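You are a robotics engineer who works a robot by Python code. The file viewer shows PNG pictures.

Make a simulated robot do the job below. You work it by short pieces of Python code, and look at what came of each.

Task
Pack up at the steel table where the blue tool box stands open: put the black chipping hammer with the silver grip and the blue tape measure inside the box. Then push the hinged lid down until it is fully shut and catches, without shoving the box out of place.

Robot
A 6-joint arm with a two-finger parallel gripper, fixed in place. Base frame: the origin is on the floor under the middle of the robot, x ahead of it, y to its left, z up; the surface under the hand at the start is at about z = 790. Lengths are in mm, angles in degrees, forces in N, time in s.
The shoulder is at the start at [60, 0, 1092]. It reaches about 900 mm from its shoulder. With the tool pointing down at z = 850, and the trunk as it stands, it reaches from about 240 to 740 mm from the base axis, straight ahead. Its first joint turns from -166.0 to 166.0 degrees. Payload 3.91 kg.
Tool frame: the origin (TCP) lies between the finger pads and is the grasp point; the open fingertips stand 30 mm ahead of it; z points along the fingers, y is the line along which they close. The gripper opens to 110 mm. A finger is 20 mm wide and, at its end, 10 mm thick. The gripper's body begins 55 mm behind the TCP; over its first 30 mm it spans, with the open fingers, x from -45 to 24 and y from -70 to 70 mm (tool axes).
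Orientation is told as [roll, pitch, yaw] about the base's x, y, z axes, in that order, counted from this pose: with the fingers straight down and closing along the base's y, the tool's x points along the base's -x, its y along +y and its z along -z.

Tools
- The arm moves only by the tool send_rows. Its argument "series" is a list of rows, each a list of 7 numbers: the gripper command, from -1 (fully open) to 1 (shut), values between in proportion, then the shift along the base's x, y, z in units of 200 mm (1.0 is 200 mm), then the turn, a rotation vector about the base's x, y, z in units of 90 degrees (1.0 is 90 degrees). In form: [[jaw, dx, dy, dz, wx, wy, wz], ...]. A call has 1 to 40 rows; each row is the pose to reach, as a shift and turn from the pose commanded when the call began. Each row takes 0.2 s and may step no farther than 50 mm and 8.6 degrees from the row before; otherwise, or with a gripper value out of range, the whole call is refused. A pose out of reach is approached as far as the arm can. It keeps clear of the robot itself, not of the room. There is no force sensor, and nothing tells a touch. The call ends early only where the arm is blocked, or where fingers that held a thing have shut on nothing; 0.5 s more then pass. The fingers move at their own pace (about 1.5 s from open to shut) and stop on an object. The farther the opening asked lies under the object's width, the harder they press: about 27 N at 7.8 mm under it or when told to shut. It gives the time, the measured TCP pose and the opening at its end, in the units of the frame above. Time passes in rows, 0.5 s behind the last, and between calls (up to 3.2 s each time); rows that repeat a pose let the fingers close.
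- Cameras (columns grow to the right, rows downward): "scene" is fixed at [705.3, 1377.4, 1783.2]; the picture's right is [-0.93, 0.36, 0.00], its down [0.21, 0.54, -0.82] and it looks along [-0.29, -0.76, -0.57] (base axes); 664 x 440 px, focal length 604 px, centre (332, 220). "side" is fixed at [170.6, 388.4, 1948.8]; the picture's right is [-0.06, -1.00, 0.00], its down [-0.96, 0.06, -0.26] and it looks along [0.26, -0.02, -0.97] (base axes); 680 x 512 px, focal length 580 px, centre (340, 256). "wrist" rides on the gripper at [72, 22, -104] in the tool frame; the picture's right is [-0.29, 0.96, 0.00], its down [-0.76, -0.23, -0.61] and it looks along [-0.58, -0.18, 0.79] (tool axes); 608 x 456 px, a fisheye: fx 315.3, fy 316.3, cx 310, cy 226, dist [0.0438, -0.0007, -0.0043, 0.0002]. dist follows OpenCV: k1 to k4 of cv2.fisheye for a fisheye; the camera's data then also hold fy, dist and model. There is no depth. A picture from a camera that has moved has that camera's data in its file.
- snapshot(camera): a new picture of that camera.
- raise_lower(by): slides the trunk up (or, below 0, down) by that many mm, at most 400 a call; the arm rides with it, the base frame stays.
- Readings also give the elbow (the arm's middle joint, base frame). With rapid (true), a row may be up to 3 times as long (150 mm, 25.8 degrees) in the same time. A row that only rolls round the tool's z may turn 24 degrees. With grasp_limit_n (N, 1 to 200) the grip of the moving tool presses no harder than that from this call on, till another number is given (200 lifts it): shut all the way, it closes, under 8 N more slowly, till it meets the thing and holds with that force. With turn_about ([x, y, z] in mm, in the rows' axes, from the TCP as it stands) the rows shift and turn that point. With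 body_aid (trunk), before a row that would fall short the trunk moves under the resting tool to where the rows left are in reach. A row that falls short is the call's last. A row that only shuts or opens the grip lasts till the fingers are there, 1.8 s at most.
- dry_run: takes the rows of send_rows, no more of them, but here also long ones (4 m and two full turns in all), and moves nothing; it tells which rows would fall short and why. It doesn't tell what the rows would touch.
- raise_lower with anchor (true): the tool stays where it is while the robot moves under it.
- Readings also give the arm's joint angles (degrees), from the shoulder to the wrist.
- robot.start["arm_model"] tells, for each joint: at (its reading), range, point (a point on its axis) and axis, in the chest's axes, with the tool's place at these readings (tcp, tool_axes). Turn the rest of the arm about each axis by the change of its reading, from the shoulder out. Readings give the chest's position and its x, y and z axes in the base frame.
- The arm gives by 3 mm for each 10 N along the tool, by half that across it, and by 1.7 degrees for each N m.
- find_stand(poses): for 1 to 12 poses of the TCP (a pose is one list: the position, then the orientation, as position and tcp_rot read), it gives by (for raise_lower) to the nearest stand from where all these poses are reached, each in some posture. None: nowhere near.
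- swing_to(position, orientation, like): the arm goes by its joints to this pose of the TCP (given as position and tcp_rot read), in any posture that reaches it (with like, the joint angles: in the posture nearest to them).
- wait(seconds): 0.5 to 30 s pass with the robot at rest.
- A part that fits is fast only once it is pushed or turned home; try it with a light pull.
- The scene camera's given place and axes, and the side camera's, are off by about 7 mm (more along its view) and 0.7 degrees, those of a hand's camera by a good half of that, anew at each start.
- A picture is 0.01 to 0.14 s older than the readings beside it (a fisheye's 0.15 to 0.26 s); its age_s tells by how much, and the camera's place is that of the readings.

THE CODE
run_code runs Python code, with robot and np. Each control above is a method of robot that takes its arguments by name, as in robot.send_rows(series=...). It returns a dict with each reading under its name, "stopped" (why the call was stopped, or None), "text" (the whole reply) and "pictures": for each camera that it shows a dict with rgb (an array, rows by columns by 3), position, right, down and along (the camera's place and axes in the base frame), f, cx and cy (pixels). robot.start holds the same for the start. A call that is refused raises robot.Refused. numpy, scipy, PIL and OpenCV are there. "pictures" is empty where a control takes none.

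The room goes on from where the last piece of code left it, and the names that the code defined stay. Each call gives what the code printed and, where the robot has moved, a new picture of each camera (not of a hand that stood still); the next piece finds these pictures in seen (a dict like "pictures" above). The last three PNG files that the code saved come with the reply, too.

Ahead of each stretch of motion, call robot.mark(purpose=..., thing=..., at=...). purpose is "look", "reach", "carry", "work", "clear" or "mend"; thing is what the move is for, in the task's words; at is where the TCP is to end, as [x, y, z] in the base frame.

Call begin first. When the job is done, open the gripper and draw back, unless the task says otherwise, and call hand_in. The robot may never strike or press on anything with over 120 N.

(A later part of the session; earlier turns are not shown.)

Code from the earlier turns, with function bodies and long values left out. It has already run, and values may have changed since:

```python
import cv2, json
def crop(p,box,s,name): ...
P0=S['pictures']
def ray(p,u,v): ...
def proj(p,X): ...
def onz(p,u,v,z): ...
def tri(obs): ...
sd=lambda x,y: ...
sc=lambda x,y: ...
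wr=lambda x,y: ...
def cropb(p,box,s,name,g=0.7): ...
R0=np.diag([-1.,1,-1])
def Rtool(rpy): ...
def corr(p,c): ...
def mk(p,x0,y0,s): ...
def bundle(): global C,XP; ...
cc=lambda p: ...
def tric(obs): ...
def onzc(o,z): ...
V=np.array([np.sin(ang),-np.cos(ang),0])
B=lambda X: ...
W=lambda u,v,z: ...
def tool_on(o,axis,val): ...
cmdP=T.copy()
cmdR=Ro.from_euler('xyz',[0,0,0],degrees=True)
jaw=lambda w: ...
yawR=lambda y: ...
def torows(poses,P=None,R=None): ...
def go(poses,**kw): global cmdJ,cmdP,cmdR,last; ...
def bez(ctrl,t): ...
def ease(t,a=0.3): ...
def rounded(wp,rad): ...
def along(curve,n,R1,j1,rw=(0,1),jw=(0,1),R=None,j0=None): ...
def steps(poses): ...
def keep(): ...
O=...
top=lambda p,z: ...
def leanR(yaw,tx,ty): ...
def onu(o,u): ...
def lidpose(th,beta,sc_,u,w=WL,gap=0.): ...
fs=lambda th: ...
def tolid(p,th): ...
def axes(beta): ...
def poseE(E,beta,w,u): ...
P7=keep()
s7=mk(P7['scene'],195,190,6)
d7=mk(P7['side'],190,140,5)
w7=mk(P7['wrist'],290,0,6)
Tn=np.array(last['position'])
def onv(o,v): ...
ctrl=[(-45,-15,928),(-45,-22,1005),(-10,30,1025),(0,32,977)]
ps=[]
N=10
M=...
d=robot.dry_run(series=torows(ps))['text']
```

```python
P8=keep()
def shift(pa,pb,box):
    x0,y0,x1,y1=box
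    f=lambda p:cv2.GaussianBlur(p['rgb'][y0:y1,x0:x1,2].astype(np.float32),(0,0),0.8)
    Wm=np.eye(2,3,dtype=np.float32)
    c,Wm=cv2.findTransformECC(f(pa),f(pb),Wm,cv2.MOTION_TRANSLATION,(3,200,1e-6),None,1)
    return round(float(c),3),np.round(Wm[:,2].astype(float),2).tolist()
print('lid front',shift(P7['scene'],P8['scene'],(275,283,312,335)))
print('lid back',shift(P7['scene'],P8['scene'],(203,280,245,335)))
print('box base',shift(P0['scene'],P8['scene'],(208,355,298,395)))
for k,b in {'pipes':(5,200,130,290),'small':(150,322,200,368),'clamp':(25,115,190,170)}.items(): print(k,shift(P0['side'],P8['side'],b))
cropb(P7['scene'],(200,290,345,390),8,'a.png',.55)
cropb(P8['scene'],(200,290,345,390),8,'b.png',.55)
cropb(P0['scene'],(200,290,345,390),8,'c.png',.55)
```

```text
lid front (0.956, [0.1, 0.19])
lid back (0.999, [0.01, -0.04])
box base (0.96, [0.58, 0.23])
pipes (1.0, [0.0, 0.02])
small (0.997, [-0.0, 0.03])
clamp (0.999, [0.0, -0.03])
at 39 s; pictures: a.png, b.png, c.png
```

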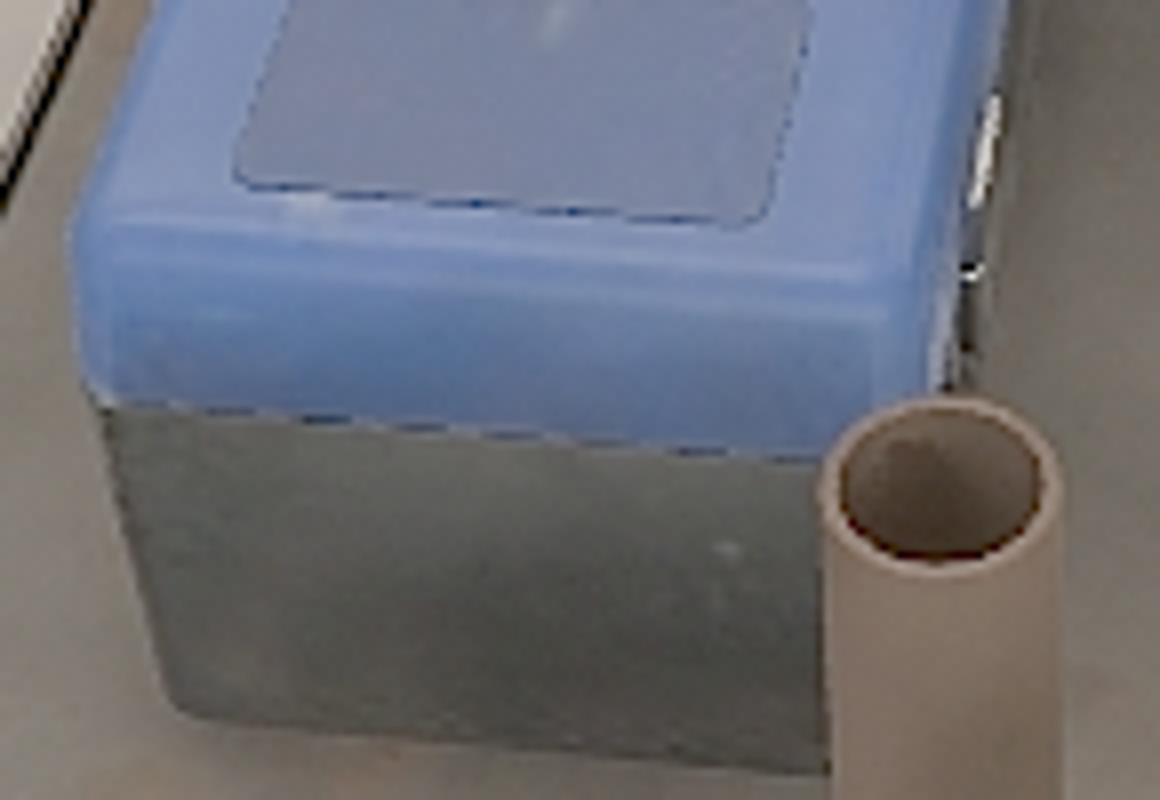

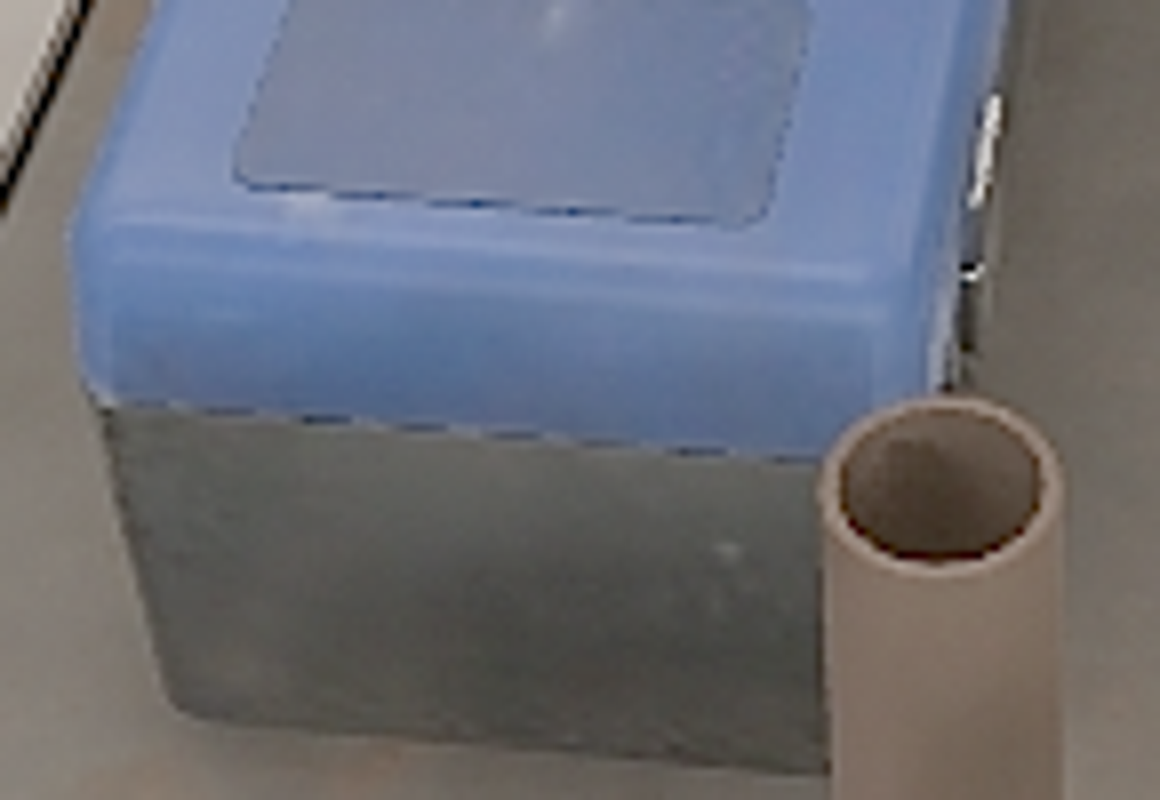

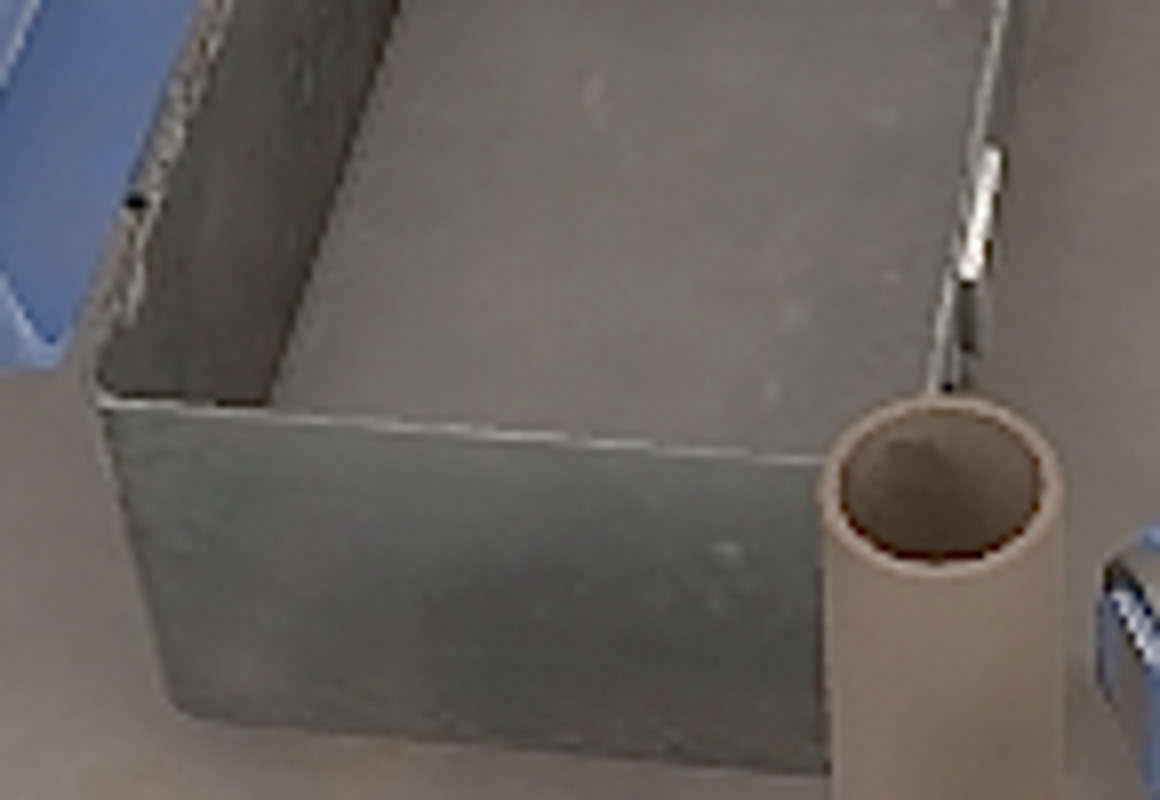

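```python
END=W(-60,-20,1190)
cur=np.array([bez([cmdP,cmdP+[0,0,110],END],t) for t in np.linspace(0,1,40)])
ps=along(cur,10,cmdR,-1.,jw=(.12,.7)); steps(ps)
robot.mark(purpose='clear',thing='hinged lid',at=list(map(float,END)))
go(ps);
```

```text
rows 10 max step 31.6907961266206 0.0
time_s: 41.2
position: [321.7, 404.1, 1190.4]
tcp_rot: [-0.1, -0.1, 63.0]
grip_width: 110.0
joint angles: [-57.1, 27.9, 0.0, 62.6, 0.0, 89.4, -6.0]
elbow: [137.5, 119.5, 1428.8]
joints allow a turn about the tool's z of: [170.0, -160.0]
trunk travel left (down, up): [-532.0, 58.0]
chest position: [-0.7, 0.8, 1091.0]
chest axes: [[1.0, 0.0, -0.0003], [0.0, 1.0, -0.0014], [0.0003, 0.0014, 1.0]]
cmd [ 320.6  405.2 1190. ] [ 0.  0. 63.]
at 41 s; pictures: scene, wrist, side
```

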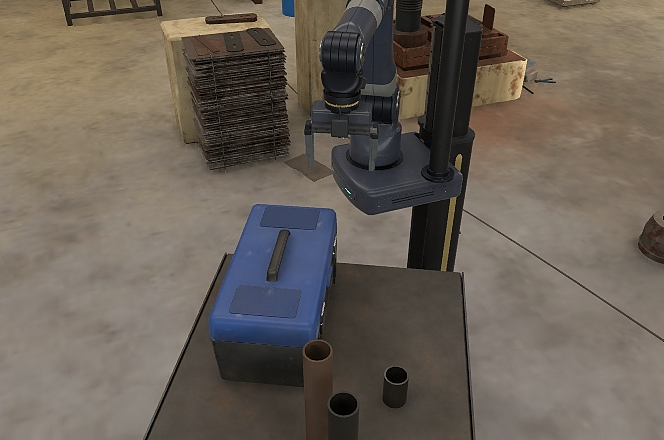

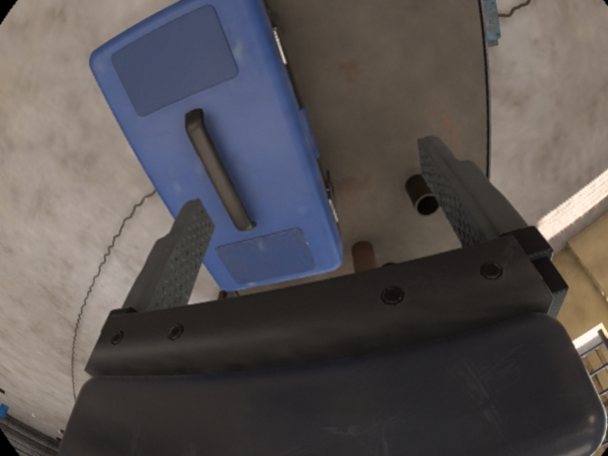

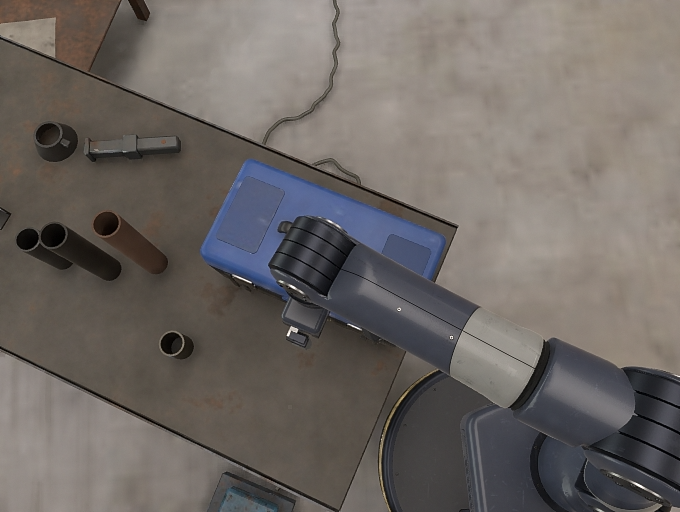

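```python
P9=keep()
print('seam',shift(P8['scene'],P9['scene'],(205,330,300,355)))
print('lid corner',shift(P8['side'],P9['side'],(195,235,225,275)))
for k,b in {'pipes':(5,200,130,290),'small':(150,322,200,368),'clamp':(25,115,190,170)}.items(): print(k,shift(P0['side'],P9['side'],b))
cropb(P9['scene'],(200,290,345,390),8,'a.png',.55)
```

```text
seam (1.0, [0.02, 0.01])
lid corner (1.0, [-0.01, -0.03])
pipes (1.0, [-0.01, 0.0])
small (0.997, [-0.03, 0.02])
clamp (0.999, [-0.0, -0.02])
at 41 s; pictures: a.png
```

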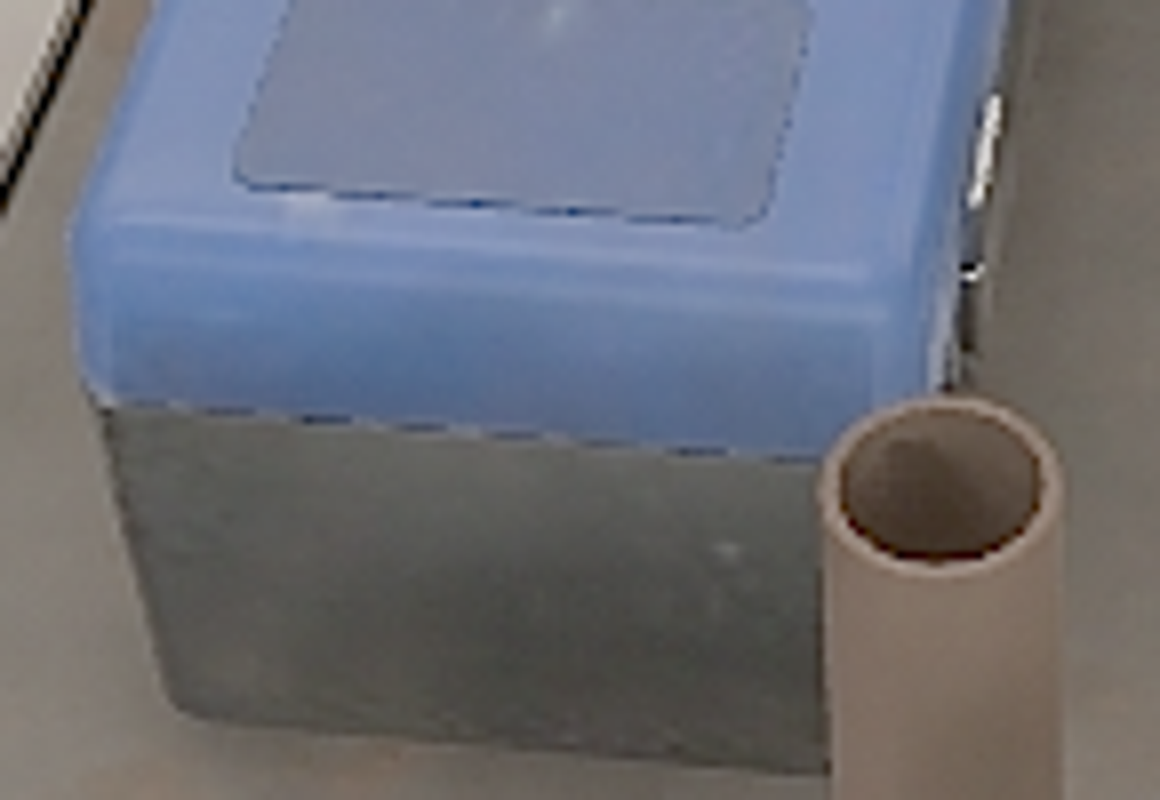

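Request:
hand_in()

```text
Handed in.
```

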